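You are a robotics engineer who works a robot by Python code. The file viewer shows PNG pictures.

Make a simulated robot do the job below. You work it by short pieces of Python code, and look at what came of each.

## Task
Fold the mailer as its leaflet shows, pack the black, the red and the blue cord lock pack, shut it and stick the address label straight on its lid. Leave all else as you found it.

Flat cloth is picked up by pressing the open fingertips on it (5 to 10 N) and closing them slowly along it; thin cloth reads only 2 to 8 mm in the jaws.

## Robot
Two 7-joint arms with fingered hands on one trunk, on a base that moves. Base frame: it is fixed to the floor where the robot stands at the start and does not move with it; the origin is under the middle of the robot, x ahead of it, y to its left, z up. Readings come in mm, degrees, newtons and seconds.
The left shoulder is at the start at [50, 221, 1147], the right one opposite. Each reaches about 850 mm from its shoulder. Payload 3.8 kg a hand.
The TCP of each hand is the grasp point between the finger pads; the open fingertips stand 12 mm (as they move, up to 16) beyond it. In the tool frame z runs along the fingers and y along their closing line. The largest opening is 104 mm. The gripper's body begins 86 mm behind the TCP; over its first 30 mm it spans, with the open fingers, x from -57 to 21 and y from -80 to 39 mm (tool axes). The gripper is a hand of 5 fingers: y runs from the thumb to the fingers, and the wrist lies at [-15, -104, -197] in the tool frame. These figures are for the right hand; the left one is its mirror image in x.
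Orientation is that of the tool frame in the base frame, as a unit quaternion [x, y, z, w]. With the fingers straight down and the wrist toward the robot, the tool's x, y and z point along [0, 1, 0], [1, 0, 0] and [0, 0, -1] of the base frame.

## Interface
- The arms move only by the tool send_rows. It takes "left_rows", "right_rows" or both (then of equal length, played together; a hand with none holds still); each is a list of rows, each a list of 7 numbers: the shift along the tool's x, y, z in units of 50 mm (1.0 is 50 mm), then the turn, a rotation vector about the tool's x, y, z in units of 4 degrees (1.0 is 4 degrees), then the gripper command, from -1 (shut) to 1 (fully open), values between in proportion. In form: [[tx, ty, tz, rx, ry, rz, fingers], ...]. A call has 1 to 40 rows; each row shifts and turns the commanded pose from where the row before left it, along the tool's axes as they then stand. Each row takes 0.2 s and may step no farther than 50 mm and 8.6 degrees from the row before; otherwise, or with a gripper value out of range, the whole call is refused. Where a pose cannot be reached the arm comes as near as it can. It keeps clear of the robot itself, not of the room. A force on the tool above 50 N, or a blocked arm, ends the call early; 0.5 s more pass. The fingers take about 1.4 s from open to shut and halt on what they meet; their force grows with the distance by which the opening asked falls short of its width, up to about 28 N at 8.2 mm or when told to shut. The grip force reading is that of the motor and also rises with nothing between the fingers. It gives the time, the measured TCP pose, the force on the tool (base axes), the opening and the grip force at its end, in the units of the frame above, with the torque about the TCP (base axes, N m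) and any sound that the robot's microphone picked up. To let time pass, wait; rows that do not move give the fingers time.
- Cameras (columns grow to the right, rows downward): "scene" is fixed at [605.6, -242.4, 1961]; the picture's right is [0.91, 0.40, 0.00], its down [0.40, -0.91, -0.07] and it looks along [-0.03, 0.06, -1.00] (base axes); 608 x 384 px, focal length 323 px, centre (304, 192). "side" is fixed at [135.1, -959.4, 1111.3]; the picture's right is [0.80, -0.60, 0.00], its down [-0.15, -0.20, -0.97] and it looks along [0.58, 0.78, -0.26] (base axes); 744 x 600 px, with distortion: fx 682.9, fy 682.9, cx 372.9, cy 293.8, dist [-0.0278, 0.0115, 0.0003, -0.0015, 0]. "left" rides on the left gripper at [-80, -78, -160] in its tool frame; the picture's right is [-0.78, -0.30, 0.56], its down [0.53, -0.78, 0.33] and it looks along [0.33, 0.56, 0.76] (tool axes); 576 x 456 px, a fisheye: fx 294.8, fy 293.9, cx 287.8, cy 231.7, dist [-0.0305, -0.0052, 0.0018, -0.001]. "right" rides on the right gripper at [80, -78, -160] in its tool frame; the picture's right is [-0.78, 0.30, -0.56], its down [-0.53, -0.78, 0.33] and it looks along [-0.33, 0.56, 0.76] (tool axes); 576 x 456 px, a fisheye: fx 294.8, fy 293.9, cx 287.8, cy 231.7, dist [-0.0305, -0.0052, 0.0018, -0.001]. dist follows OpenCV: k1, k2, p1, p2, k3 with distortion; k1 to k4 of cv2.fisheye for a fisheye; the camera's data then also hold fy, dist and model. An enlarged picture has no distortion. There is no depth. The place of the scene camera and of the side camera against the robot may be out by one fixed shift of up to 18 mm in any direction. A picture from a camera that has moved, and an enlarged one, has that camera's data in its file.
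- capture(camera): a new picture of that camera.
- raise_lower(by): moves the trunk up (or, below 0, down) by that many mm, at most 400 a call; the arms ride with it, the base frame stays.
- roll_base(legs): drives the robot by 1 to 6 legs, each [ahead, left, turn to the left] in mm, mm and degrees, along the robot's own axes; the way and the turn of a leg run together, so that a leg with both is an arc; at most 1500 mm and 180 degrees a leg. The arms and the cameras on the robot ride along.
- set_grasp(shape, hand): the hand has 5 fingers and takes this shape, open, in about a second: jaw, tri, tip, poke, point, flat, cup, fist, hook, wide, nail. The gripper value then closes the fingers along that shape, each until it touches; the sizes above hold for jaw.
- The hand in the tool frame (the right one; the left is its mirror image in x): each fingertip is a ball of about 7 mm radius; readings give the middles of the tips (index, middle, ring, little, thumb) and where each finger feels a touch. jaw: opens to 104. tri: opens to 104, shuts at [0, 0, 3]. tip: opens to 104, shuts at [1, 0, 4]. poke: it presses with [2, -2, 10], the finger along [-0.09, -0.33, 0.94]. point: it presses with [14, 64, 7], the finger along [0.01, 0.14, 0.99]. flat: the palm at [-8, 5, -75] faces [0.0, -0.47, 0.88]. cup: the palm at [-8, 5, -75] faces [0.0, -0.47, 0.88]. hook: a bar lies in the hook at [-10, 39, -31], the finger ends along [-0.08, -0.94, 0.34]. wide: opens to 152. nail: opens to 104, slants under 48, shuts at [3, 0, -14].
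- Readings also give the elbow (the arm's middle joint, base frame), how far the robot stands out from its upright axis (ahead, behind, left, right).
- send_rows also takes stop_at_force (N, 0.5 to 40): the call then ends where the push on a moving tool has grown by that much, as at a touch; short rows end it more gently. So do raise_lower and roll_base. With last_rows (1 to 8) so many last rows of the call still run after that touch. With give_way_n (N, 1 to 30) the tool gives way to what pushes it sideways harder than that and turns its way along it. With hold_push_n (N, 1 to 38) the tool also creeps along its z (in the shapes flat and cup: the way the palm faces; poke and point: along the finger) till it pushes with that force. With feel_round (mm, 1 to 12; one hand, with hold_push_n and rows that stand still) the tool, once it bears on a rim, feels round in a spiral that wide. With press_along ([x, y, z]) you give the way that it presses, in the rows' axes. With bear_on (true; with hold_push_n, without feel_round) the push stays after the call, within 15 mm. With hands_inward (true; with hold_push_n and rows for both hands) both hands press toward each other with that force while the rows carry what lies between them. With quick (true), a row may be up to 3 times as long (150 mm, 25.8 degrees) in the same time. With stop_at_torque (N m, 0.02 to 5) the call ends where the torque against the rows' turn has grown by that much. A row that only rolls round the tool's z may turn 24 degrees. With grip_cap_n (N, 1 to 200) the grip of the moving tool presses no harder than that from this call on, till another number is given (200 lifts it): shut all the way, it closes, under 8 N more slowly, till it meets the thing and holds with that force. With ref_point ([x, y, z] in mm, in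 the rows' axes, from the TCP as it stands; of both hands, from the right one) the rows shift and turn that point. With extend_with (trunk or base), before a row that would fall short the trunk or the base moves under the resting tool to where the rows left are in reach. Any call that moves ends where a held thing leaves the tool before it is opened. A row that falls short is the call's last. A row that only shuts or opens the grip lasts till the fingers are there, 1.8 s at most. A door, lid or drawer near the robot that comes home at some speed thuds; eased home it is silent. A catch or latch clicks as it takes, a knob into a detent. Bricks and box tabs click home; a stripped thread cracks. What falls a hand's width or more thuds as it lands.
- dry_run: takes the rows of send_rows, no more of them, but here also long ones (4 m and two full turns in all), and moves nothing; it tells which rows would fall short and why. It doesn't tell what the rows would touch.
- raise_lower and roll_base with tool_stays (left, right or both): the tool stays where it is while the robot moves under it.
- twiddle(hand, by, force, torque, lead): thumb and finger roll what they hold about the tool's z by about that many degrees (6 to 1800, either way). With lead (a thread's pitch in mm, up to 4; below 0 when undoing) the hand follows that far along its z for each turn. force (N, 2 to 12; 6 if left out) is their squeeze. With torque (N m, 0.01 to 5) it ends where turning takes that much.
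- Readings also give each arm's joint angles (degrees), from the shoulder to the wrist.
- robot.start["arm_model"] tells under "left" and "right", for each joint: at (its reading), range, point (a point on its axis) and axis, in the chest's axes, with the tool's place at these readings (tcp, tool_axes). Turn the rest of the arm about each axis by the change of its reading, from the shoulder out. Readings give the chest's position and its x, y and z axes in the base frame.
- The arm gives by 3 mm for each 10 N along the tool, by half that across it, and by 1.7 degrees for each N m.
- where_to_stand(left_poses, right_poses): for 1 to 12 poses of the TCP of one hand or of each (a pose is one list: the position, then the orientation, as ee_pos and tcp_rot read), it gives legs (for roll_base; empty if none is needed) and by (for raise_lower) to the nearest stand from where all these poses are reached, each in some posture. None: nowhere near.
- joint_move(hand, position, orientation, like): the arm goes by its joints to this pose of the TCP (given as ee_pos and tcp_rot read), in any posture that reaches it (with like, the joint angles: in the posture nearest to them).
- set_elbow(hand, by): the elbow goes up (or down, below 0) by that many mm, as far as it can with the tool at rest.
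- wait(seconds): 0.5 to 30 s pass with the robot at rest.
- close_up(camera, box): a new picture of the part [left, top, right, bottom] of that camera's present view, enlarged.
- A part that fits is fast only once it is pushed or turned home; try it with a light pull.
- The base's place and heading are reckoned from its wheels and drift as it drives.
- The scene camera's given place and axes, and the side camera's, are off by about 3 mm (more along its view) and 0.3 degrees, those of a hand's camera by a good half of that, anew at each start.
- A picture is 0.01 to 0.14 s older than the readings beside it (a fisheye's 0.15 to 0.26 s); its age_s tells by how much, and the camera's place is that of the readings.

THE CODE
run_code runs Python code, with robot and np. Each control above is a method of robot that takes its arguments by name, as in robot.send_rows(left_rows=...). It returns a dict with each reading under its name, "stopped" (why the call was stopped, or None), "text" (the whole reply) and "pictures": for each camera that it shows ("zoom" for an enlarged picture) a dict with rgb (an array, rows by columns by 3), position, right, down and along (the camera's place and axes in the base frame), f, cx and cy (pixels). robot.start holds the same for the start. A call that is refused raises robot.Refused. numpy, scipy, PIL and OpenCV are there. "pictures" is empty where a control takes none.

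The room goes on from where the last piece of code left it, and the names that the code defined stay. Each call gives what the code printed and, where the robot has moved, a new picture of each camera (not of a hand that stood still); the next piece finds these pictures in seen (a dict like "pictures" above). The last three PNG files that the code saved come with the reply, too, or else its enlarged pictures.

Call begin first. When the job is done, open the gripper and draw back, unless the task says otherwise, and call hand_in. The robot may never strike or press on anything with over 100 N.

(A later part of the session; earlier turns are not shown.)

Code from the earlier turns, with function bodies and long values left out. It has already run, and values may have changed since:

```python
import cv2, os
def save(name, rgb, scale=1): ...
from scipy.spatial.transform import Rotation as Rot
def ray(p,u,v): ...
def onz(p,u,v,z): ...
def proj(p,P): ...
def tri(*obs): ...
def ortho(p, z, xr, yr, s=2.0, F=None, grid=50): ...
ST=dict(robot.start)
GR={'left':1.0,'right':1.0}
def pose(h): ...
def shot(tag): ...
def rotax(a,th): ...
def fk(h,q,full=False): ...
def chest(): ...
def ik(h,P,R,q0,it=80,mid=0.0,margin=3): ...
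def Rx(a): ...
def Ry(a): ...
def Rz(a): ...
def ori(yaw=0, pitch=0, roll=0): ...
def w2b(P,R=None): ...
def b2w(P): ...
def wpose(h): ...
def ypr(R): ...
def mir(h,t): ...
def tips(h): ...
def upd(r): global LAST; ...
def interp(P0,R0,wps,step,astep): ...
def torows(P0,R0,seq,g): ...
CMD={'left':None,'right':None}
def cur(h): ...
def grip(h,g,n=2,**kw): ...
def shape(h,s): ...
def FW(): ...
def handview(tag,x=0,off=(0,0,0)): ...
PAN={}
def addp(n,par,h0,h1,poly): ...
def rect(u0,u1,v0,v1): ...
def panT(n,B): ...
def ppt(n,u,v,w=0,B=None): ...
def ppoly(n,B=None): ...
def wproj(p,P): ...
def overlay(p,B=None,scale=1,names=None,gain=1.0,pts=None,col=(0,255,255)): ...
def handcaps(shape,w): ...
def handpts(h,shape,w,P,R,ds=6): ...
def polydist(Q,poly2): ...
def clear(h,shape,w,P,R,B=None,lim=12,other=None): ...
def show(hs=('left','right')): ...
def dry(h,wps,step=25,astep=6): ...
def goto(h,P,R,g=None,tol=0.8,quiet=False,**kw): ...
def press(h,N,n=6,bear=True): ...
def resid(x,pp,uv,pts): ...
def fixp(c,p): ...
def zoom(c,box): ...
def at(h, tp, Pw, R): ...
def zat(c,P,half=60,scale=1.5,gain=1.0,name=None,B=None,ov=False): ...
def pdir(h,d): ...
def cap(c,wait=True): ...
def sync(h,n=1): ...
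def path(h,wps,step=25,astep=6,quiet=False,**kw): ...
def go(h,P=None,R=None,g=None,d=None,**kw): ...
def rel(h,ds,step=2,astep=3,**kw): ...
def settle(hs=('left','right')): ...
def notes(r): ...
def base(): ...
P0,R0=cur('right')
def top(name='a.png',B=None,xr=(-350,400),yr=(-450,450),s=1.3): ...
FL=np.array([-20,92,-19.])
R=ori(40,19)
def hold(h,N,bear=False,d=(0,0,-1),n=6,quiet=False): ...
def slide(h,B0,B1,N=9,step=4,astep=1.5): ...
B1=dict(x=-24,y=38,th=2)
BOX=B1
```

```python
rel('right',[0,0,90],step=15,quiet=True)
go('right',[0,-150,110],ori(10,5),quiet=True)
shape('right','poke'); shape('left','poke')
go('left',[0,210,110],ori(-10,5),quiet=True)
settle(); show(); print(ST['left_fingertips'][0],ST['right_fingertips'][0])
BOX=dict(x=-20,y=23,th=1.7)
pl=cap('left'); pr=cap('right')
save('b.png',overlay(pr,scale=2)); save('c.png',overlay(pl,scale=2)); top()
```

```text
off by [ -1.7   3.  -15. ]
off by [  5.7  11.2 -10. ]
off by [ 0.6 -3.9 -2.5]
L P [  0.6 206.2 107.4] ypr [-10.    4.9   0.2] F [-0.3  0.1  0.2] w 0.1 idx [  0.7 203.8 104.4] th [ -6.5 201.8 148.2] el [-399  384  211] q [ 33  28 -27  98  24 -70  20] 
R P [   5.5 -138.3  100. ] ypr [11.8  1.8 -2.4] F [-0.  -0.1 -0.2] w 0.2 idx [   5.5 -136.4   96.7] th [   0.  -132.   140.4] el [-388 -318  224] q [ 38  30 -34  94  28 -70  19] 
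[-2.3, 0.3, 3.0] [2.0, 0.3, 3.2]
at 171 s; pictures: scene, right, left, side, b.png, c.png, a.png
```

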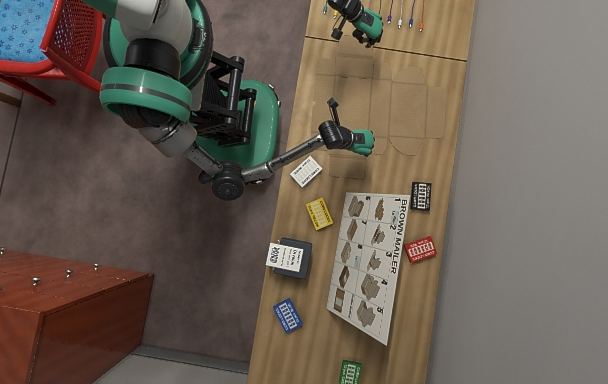

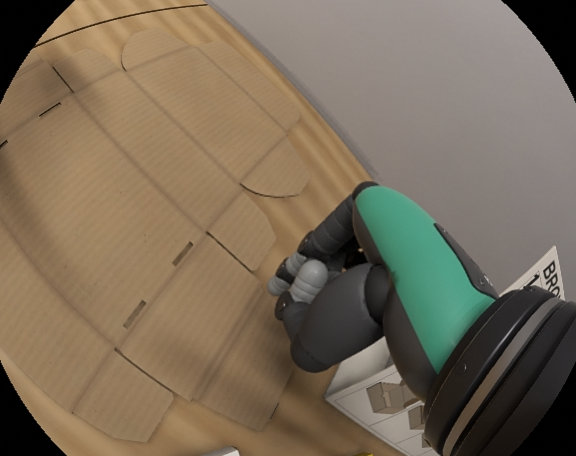

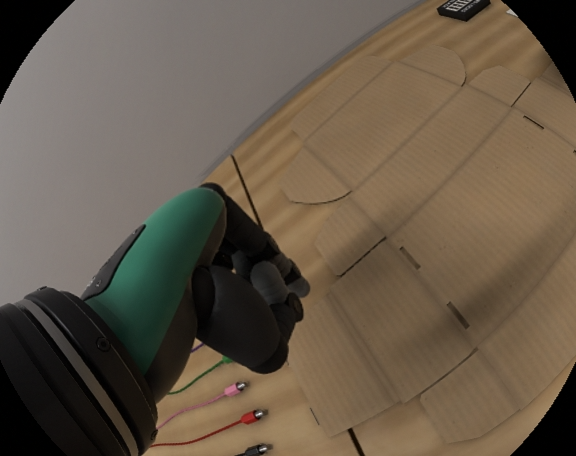

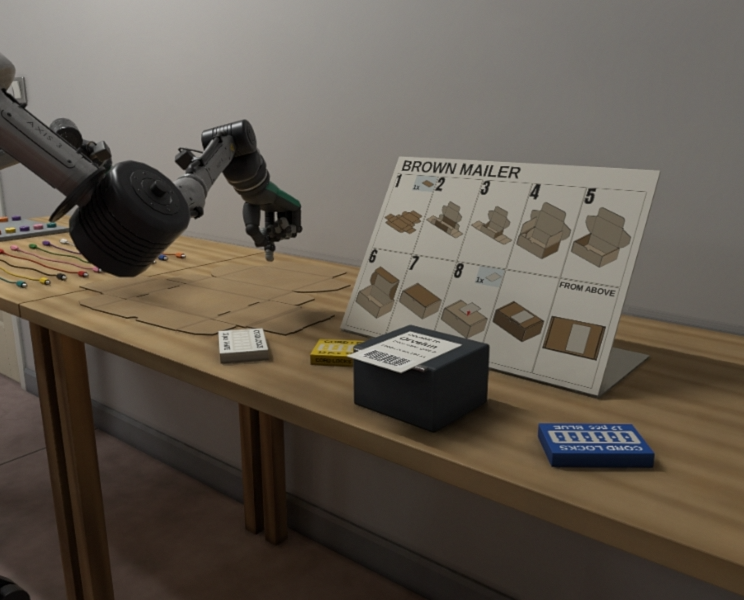

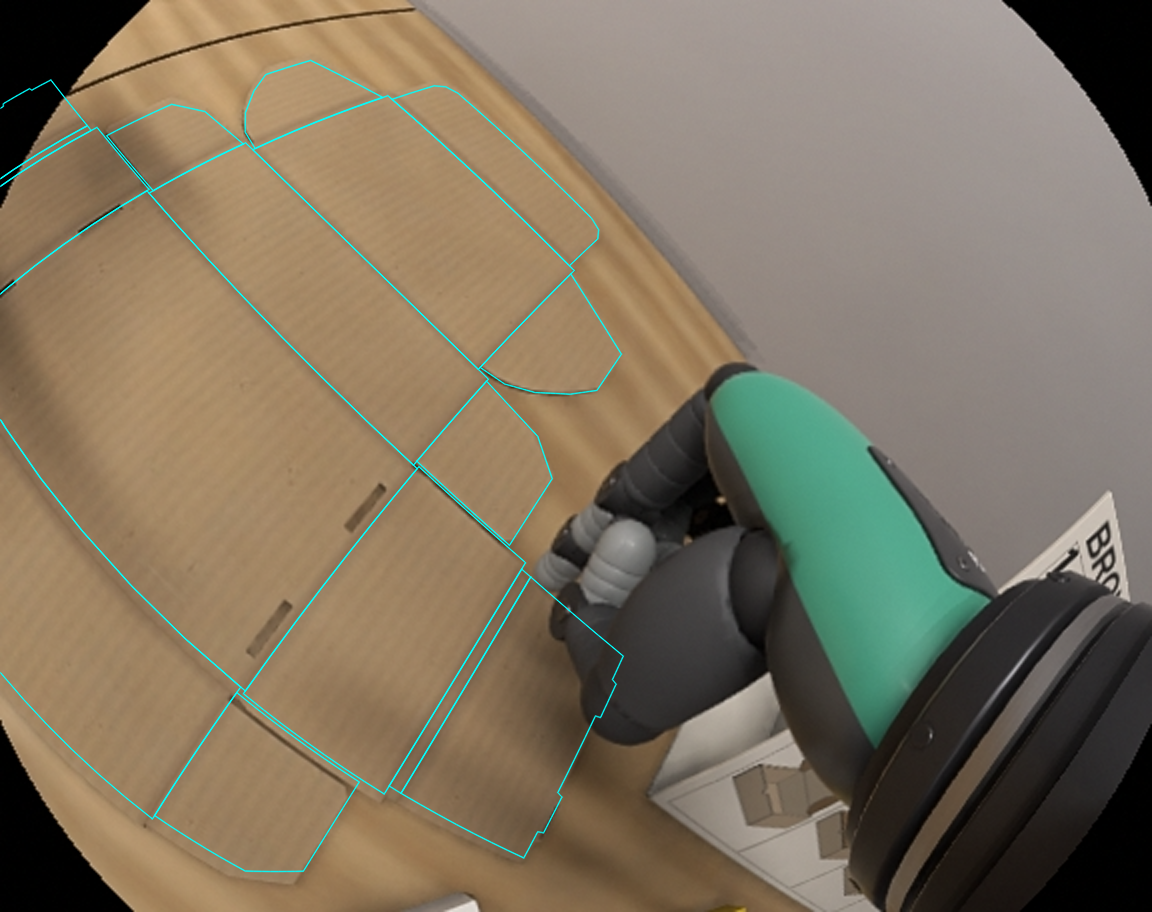

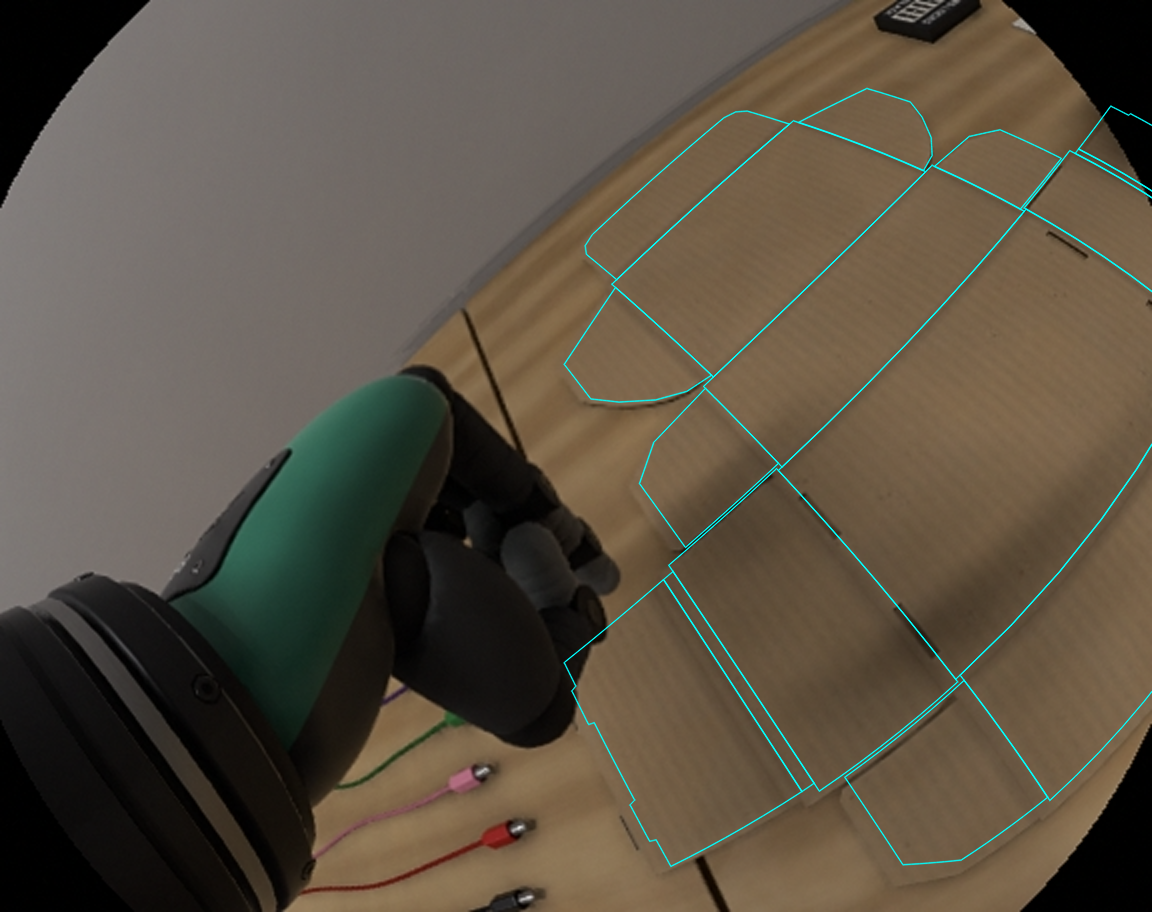

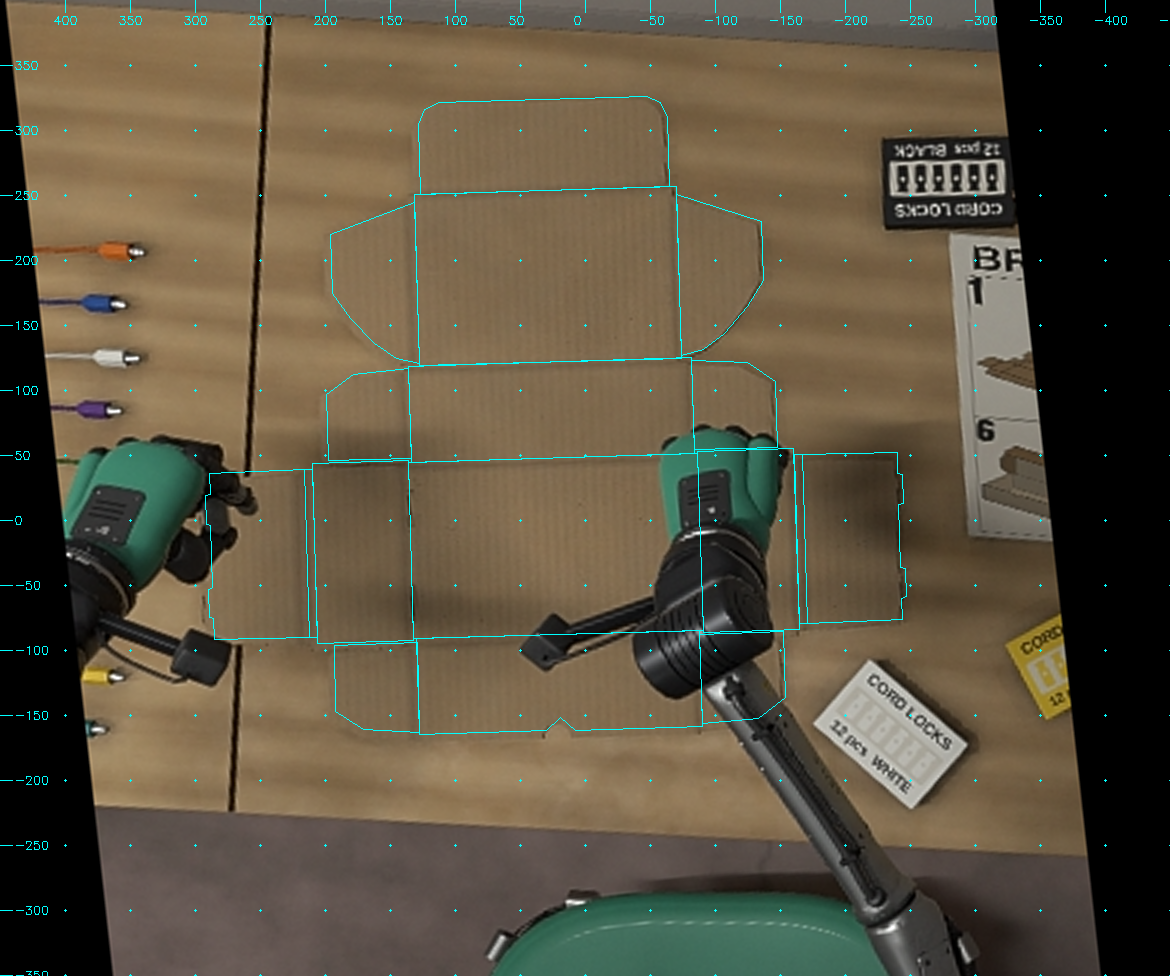

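```python
for p in PAN.values():
    p['poly']=p['poly']*1.01
    if p['h0'] is not None: p['h0']=p['h0']*1.01; p['h1']=p['h1']*1.01
BOX=dict(x=-22,y=24.5,th=1.7)
PK={'left':np.array([-2.3,0.3,3.0]),'right':np.array([2,0.3,3.2])}
def path2(wl,wr,step=25,astep=6,quiet=False,**kw):
    # equal numbers of waypoints for both hands
    S={'left':[],'right':[]}; C={h:cur(h) for h in S}; st=dict(C)
    for a,b in zip(wl,wr):
        n=max(len(interp(*C['left'],[a],step,astep)),len(interp(*C['right'],[b],step,astep)))
        for h,w in(('left',a),('right',b)):
            P0,R0=C[h]; P1,R1=np.array(w[0],float),w[1]; rv=Rot.from_matrix(R0.T@R1).as_rotvec()
            S[h]+=[(P0+(P1-P0)*i/n,R0@Rot.from_rotvec(rv*i/n).as_matrix(),w[2] if len(w)>2 else None) for i in range(1,n+1)]; C[h]=(P1,R1)
    rows={h:torows(*st[h],S[h],GR[h])[0] for h in S}
    for i in range(0,len(rows['left']),40):
        r=upd(robot.send_rows(left_rows=rows['left'][i:i+40],right_rows=rows['right'][i:i+40],**kw))
        for h in S: GR[h]=rows[h][i:i+40][-1][6]
        if r['stopped']: break
    for h in S:
        CMD[h]=wpose(h) if (r['stopped'] or 'hold_push_n' in kw) else C[h]
    notes(r)
    if not quiet: show()
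    return r
RL=ori(-10,5); RR=ori(10,5)
def fpos(B,s,u,v,z): 
    q=ppt('floor',u,s*v,0,B); q[2]=z; return q
path2([(at('left',PK['left'],fpos(BOX,1,85,188,20),RL),RL)],[(at('right',PK['right'],fpos(BOX,-1,85,188,20),RR),RR)])
for h in('left','right'): rel(h,[0,0,-22],step=2,stop_at_force=2)
def carry(B0,B1,n=6):
    wl=[];wr=[]
    for s in np.linspace(0,1,n+1):
        B={k:B0[k]+s*(B1[k]-B0[k]) for k in('x','y','th')}
        for h,sg,w in(('left',1,wl),('right',-1,wr)):
            P,R=cur(h); q=at(h,PK[h],fpos(B,sg,76.5,181.5,0),R); q[2]=P[2]; w.append((q,R))
    return path2(wl,wr,step=4,hold_push_n=2.5,press_along=[0,0.087,0.996])
B1=dict(x=-55,y=50,th=14)
carry(BOX,B1); BOX=B1; top()
```

```text
L P [ 56.6 220.3  24.3] ypr [-10.    5.   -0.2] F [ 0.7 -0.2 -0.1] w 0.1 idx [ 56.7 217.9  21.3] th [ 49.4 216.2  65.1] el [-374  352  208] q [ 38  22 -30  73  25 -53  12] 
R P [  67.7 -163.1   24.5] ypr [ 9.8  5.1 -0.1] F [-0.1  0.1 -0.6] w 0.2 idx [  68.  -161.1   21.3] th [  60.4 -158.6   64.9] el [-365 -287  226] q [ 42  24 -34  68  30 -50  12] 
  > stopped in row 10 (left hand): the force on the tool changed by as much as was asked
L P [ 56.6 218.5  10.3] ypr [-9.9  5.3 -0.3] F [ 0.1 -0.3  1.7] w 0.1 idx [ 56.7 217.    7.6] th [ 49.4 214.5  51.1] el [-376  351  211] q [ 37  21 -30  71  24 -51  12] {'touch': [[-5.7, 2.7, 11.4], None, None, None, None]}
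  > stopped in row 9 (right hand): the force on the tool changed by as much as was asked
R P [  69.5 -162.6    9.8] ypr [ 9.8  5.1 -0.1] F [-1.1 -0.1  0. ] w 0.2 idx [  68.9 -160.6    6.3] th [  62.2 -158.1   50.2] el [-367 -282  223] q [ 42  23 -34  66  29 -48  11] 
L P [-23.8 246.5   9.4] ypr [-10.    5.4  -0.3] F [2.  0.4 4.4] w 0.1 idx [-20.8 243.7   5.6] th [-31.7 242.4  50.7] el [-452  401  192] q [ 21  32 -26  93  24 -54  17] {'touch': [[-3.5, 7.0, 10.9], None, None, None, None]}
R P [  62.6 -110.2    9.2] ypr [ 9.8  5.2 -0.2] F [-0.4 -1.2  4.7] w 0.2 idx [  65.  -108.4    5.3] th [  55.2 -105.6   49.6] el [-363 -259  217] q [ 41  18 -36  68  22 -50  17] {'touch': [[4.6, 4.8, 11.0], None, None, None, None]}
at 184 s; pictures: scene, right, left, side, a.png
```

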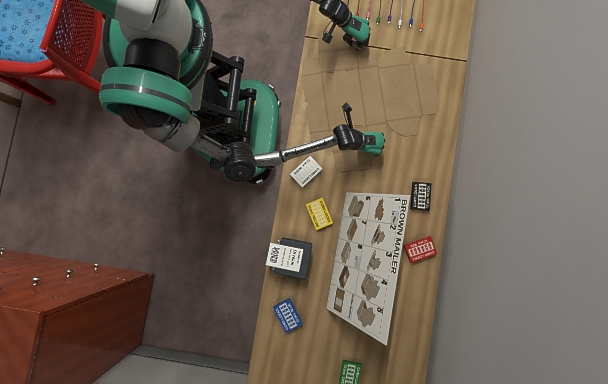

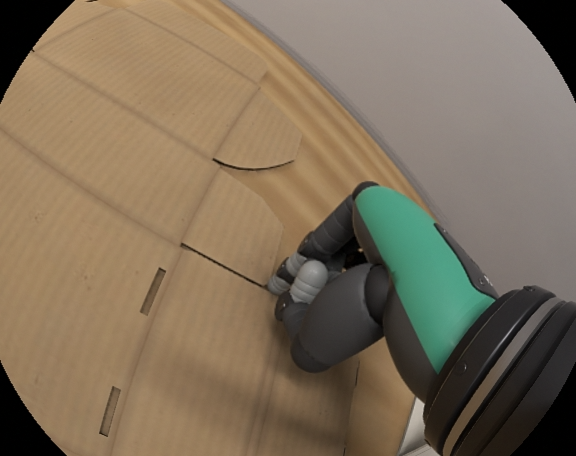

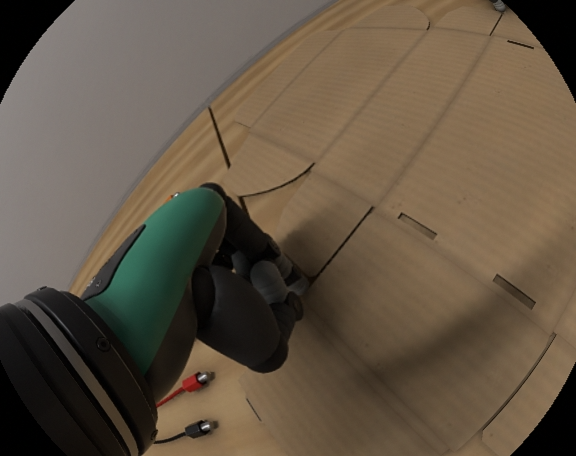

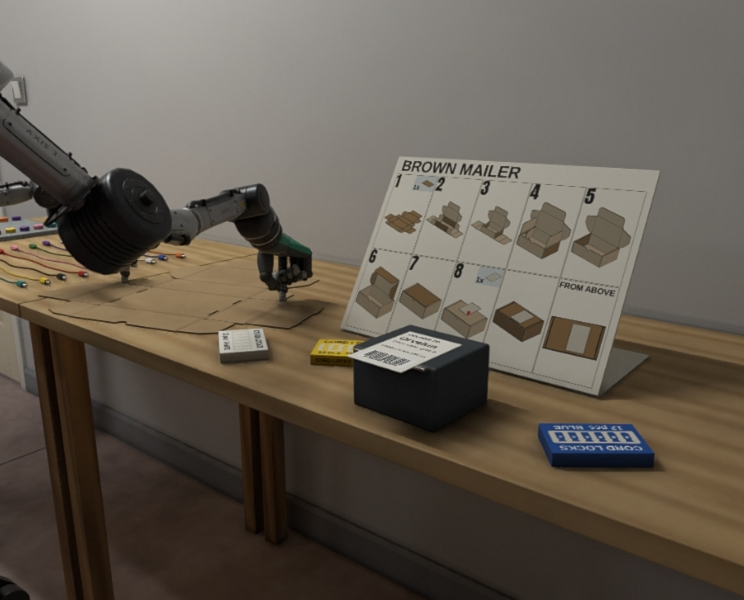

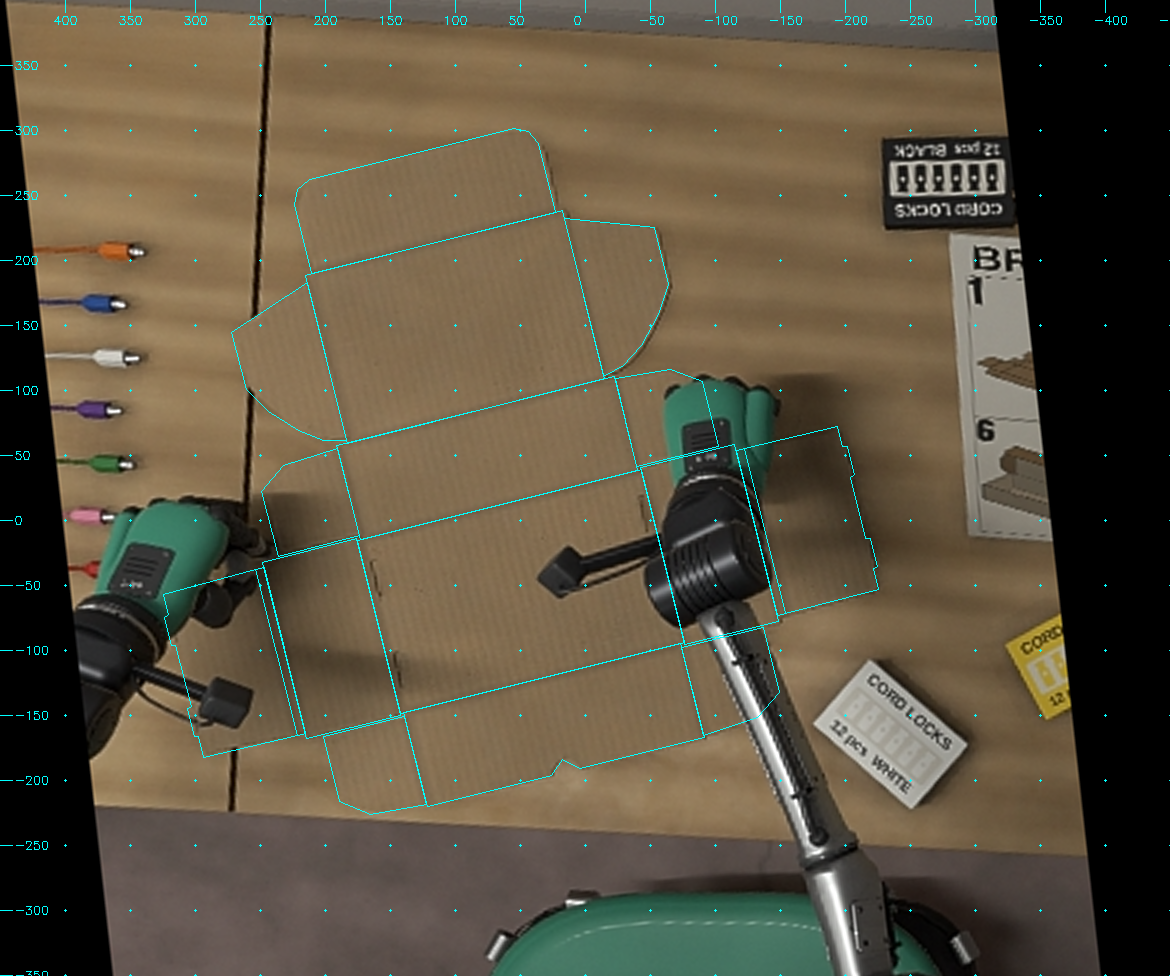

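```python
B1=dict(x=-122,y=56,th=22)
carry(BOX,B1); BOX=B1
path2([(cur('left')[0]+[6,4,6],RL),(cur('left')[0]+[6,4,110],RL)],[(cur('right')[0]+[6,-4,6],RR),(cur('right')[0]+[6,-4,110],RR)],step=15)
settle(); top()
pl=cap('left'); pr=cap('right')
save('b.png',overlay(pr,scale=2)); save('c.png',overlay(pl,scale=2))
```

```text
L P [-117.1  256.     9.5] ypr [-10.    5.5  -0.2] F [ 1.9 -0.9  4.3] w 0.1 idx [-114.2  253.1    5.7] th [-125.1  251.9   50.8] el [-530  437  199] q [  2  40 -19 113  20 -54  25] {'touch': [[-4.0, 6.9, 11.1], None, None, None, None]}
R P [ 16.7 -85.7   9.9] ypr [ 9.7  5.2 -0.2] F [ 1.1 -0.8  3.8] w 0.2 idx [ 18.2 -83.3   7.1] th [  9.3 -81.2  50.3] el [-394 -266  195] q [ 34  20 -36  81  16 -55  24] {'touch': [[1.4, 0.0, 8.1], None, None, None, None]}
L P [-112.   259.5  117.1] ypr [-10.    4.5  -0.1] F [-0.  -0.4  0.4] w 0.1 idx [-110.9  257.8  114.4] th [-119.3  255.1  158.5] el [-499  459  221] q [ 10  44 -14 124  30 -71  25] 
R P [ 24.1 -88.8 121. ] ypr [10.3  5.2  0. ] F [ 0.5  0.4 -0.3] w 0.2 idx [ 24.4 -86.3 118.2] th [ 16.7 -84.5 161.4] el [-372 -279  217] q [ 40  22 -33  91  22 -71  22]
at 193 s; pictures: scene, right, left, side, a.png, b.png, c.png
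```

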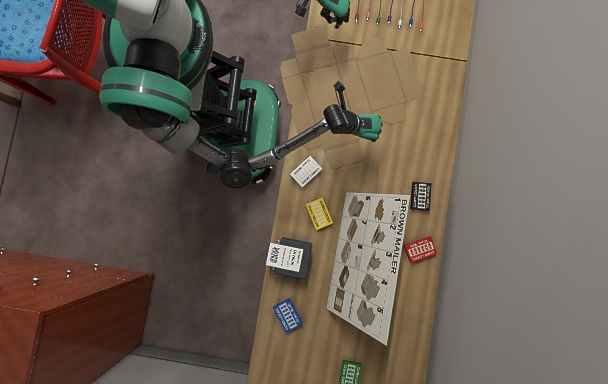

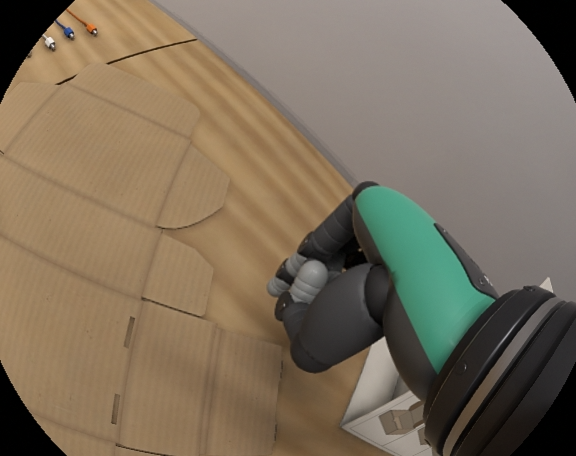

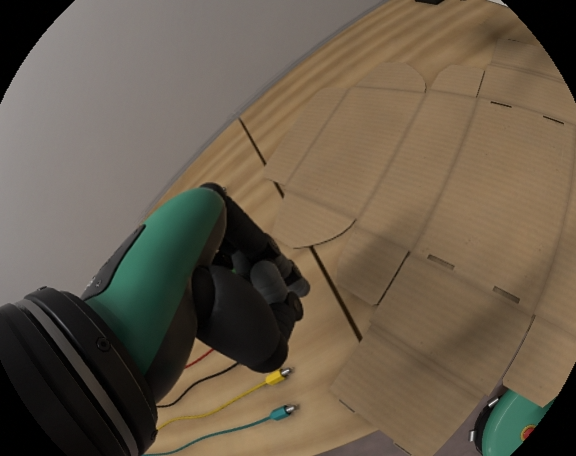

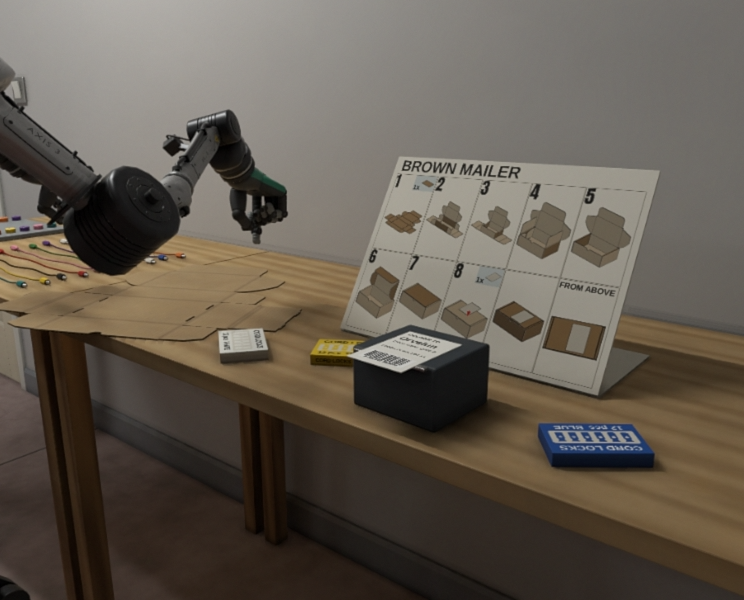

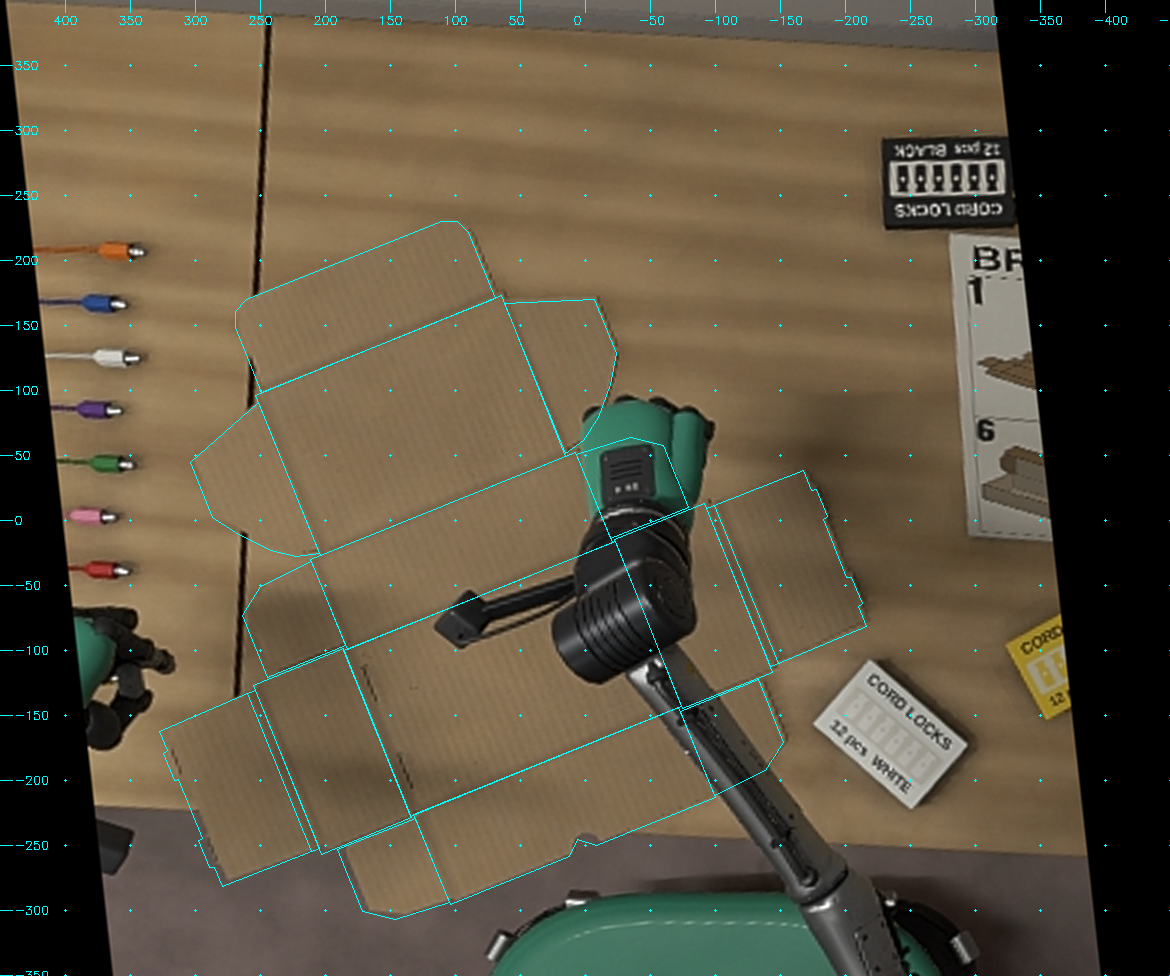

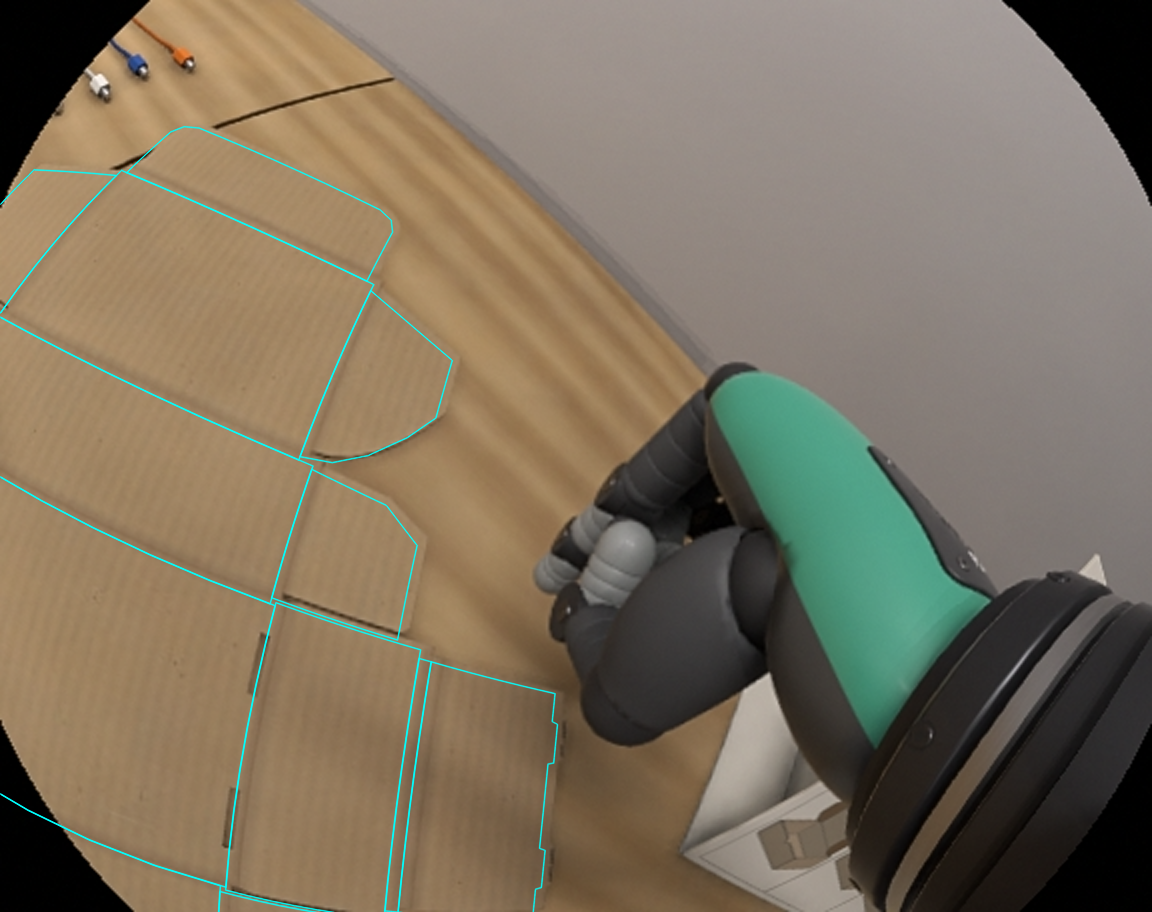

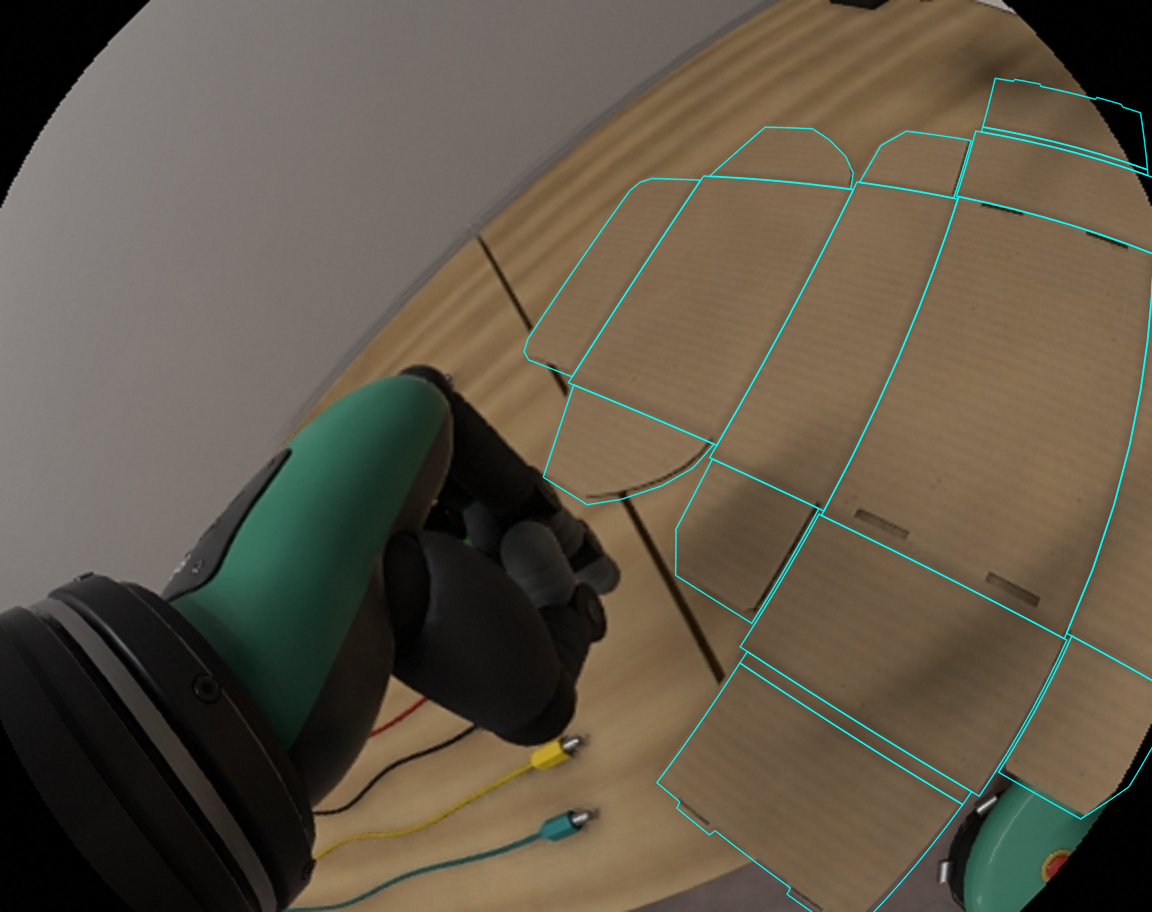

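```python
BOX=dict(x=-120,y=53.5,th=22)
_panT=panT
def panT(n,B):
    p=PAN[n]
    if p['par'] is None:
        if 'T' in B: return B['T']
        return Rz(B['th']),np.array([B['x'],B['y'],1.5+B.get('z',0)])
    R,t=panT(p['par'],B); Ri=rotax(p['h1']-p['h0'],np.radians(B.get(n,0)))
    return R@Ri,t+R@(p['h0']-Ri@p['h0'])
def anchored(B,n,**ang):
    R0,t0=panT(n,B); B2={**B,**ang}; R1,t1=panT(n,B2); Rf,tf=panT('floor',B2)
    D=R0@R1.T; B2['T']=(D@Rf,D@(tf-t1)+t0); return B2
THN={'right':np.array([1.7,-30.3,-14.7]),'left':np.array([-1.7,-30.3,-14.7])}
RH=ori(55,5); PH=at('right',PK['right'],ppt('back',100,15,8.5),RH)
for a in (0,15,30,45,55):
    B=anchored(BOX,'back',back=a); R=ori(-25,28); Q=ppt('front',-130,52,-10,B)
    PL=at('left',THN['left'],Q,R)
    print(a,Q.round(),'L',clear('left','nail',44,PL,R,B,other=('right','poke',0,PH,RH)),'R',clear('right','poke',0,PH,RH,B,lim=25))
dry('right',[(PH+[0,0,60],RH),(PH,RH)])
Q0=ppt('front',-130,52,-14)
dry('left',[(at('left',THN['left'],Q0+[-30,0,80],R),R),(at('left',THN['left'],Q0+[-30,0,0],R),R),(at('left',THN['left'],Q0,R),R),(PL,R)])
```

```text
0 [-260.   53.   -8.] L {'front': ('t', -8), 'table': ('t', -25)} R {'back': ('f0', -2), 'table': ('f0', 1)}
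15 [-256.   55.   43.] L {'front': ('t', -5)} R {'back': ('f0', -2), 'table': ('f0', 1)}
30 [-240.   61.   92.] L {'front': ('t', -1), 'hand': ('f3', 'cam', 11)} R {'back': ('f0', -2), 'table': ('f0', 1)}
45 [-213.   72.  135.] L {'front': ('t', -1), 'hand': ('f2', 'cam', -16)} R {'floor': ('t', 25), 'back': ('f0', -2), 'table': ('f0', 1)}
55 [-189.   82.  159.] L {'front': ('t', -1), 'hand': ('f0', 'stalk', -10)} R {'floor': ('t', 16), 'front': ('cam', -4), 'back': ('f0', -2), 'table': ('f0', 1)}
every row is in reach
right fingertips at the last pose, as now bent (base frame): [[551.0, 276.0, 789.0], [559.0, 265.0, 839.0], [573.0, 256.0, 847.0], [584.0, 250.0, 853.0], [545.0, 271.0, 833.0]]
every row is in reach
left fingertips at the last pose, as now bent (base frame): [[445.0, 202.0, 939.0], [418.0, 217.0, 981.0], [414.0, 234.0, 986.0], [410.0, 246.0, 991.0], [420.0, 202.0, 976.0]]
at 193 s; pictures: scene, side
```

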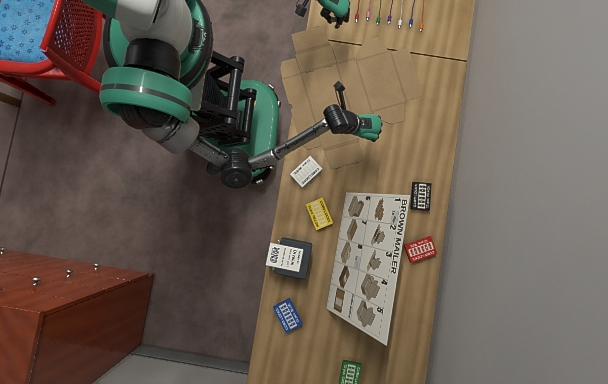

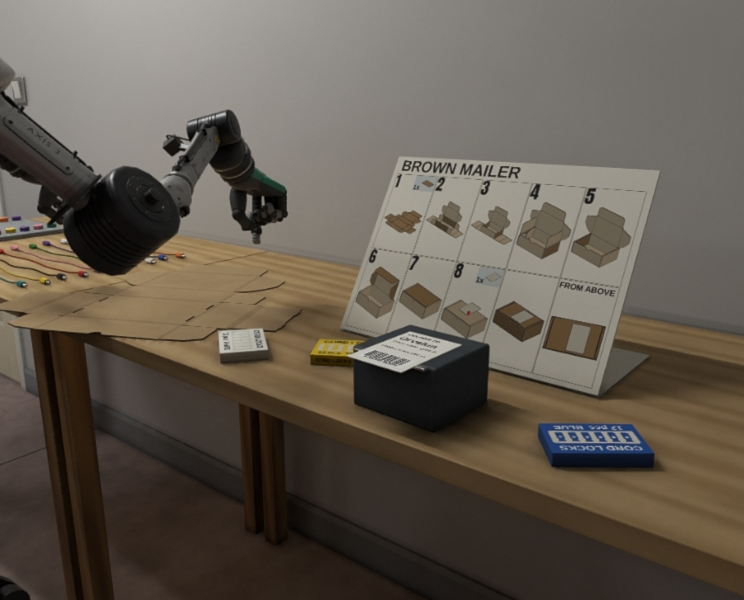

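```python
def handgap(A,Bh):
    X,r1,n1=handpts(*A,ds=12); Y,r2,n2=handpts(*Bh,ds=12); D=np.linalg.norm(X[:,None]-Y[None],axis=2)-r1[:,None]-r2[None]
    i,j=np.unravel_index(np.argmin(D),D.shape); return round(float(D[i,j])),n1[i],n2[j]
for vh in (-70,-40):
  for yw in (20,40,60,80):
    RH=ori(yw,0); PH=at('right',PK['right'],ppt('back',105,vh,8.5),RH)
    B=anchored(BOX,'back',back=50); R=ori(-25,28); Q=ppt('front',-130,60,-10,B); PL=at('left',THN['left'],Q,R)
    print(vh,yw,handgap(('left','nail',44,PL,R),('right','poke',0,PH,RH)),{k:v for k,v in clear('right','poke',0,PH,RH,B,lim=35).items() if k not in('back','table','lid','ebR')})
```

```text
-70 20 (21, 'f0', 'stalk') {'floor': ('t', 24), 'dustR': ('f2', 35)}
-70 40 (13, 'f0', 'cam') {'floor': ('t', 26), 'sideR': ('t', 35)}
-70 60 (40, 'f0', 'cam') {'floor': ('t', 32), 'front': ('cam', 29), 'sideR': ('t', 34)}
-70 80 (77, 'f0', 'cam') {'floor': ('f0', 32), 'front': ('cam', 30), 'efR': ('cam', 32)}
-40 20 (0, 'f0', 'wristA') {'floor': ('t', 24)}
-40 40 (-1, 'f0', 'stalk') {'floor': ('t', 26)}
-40 60 (13, 'f0', 'cam') {'floor': ('t', 32), 'front': ('cam', 29)}
-40 80 (49, 'f0', 'cam') {'floor': ('f0', 32), 'front': ('cam', 30)}
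at 193 s; pictures: none, as the robot has not moved
```

```python
RH=ori(75,3); PH=at('right',PK['right'],ppt('back',105,-65,8.5),RH)
path('right',[(PH+[0,0,70],RH),(PH+[0,0,14],RH)])
rel('right',[0,0,-22],step=2,stop_at_force=2,quiet=True)
hold('right',12,bear=True)
shape('left','nail'); grip('left',-0.15,3); print(ST['left_fingertips'])
THN['left']=np.array(ST['left_fingertips'][4])
R=ori(-25,28); ub=Rz(BOX['th'])[:,0]
Q0=ppt('front',-129,60,-14)
path('left',[(at('left',THN['left'],Q0-32*ub+[0,40,90],R),R),(at('left',THN['left'],Q0-32*ub+[0,0,40],R),R)])
path('left',[(at('left',THN['left'],Q0-32*ub,R),R)],step=8,stop_at_force=4)
z=zat('side',Q0,60,gain=1.6,name='a.png'); z=zat('left',Q0,90,name='b.png',ov=['front'])
```

```text
off by [-1.6 -1.9 -3.9]
R P [ 1.9 29.7 23.3] ypr [74.8  3.2  0.3] F [0.2 0.3 0.2] w 0.2 idx [-0.3 31.  20.4] th [-4.7 26.2 63.9] el [-318 -203  252] q [ 52   8 -40  51  67 -65 -59] 
  > stopped in row 9 (right hand): the force on the tool changed by as much as was asked
R P [ 2.1 34.3 12.1] ypr [74.8  3.3  0.3] F [-0.4 -0.4 13. ] w 0.2 idx [-1.3 34.1 10.2] th [-4.5 30.7 52.7] el [-318 -193  250] q [ 53   6 -40  46  67 -63 -62] {'touch': [[4.7, 1.9, 9.7], None, None, None, None]}
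[[-1.9, 29.0, -13.2], [9.1, -4.1, -47.0], [25.2, -6.2, -54.8], [36.2, -7.6, -61.5], [-1.5, -30.2, -14.9]]
L P [-259.3   37.6   31. ] ypr [-24.7  28.2  -0.1] F [-0.2  0.3  0.1] w 43.6 idx [-242.5   27.8   56.3] th [-290.5   50.3   29.9] el [-668  342  174] q [-25  20 -36 127 -32 -31  32] 
L P [-258.    37.2  -10.1] ypr [-24.8  28.1  -0.1] F [-0.6  0.8  0.2] w 43.6 idx [-241.2   27.4   15.2] th [-289.2   49.9  -11.2] el [-671  333  173] q [-26  18 -35 120 -37 -24  37]
at 209 s; pictures: scene, right, left, side, a.png, b.png
```

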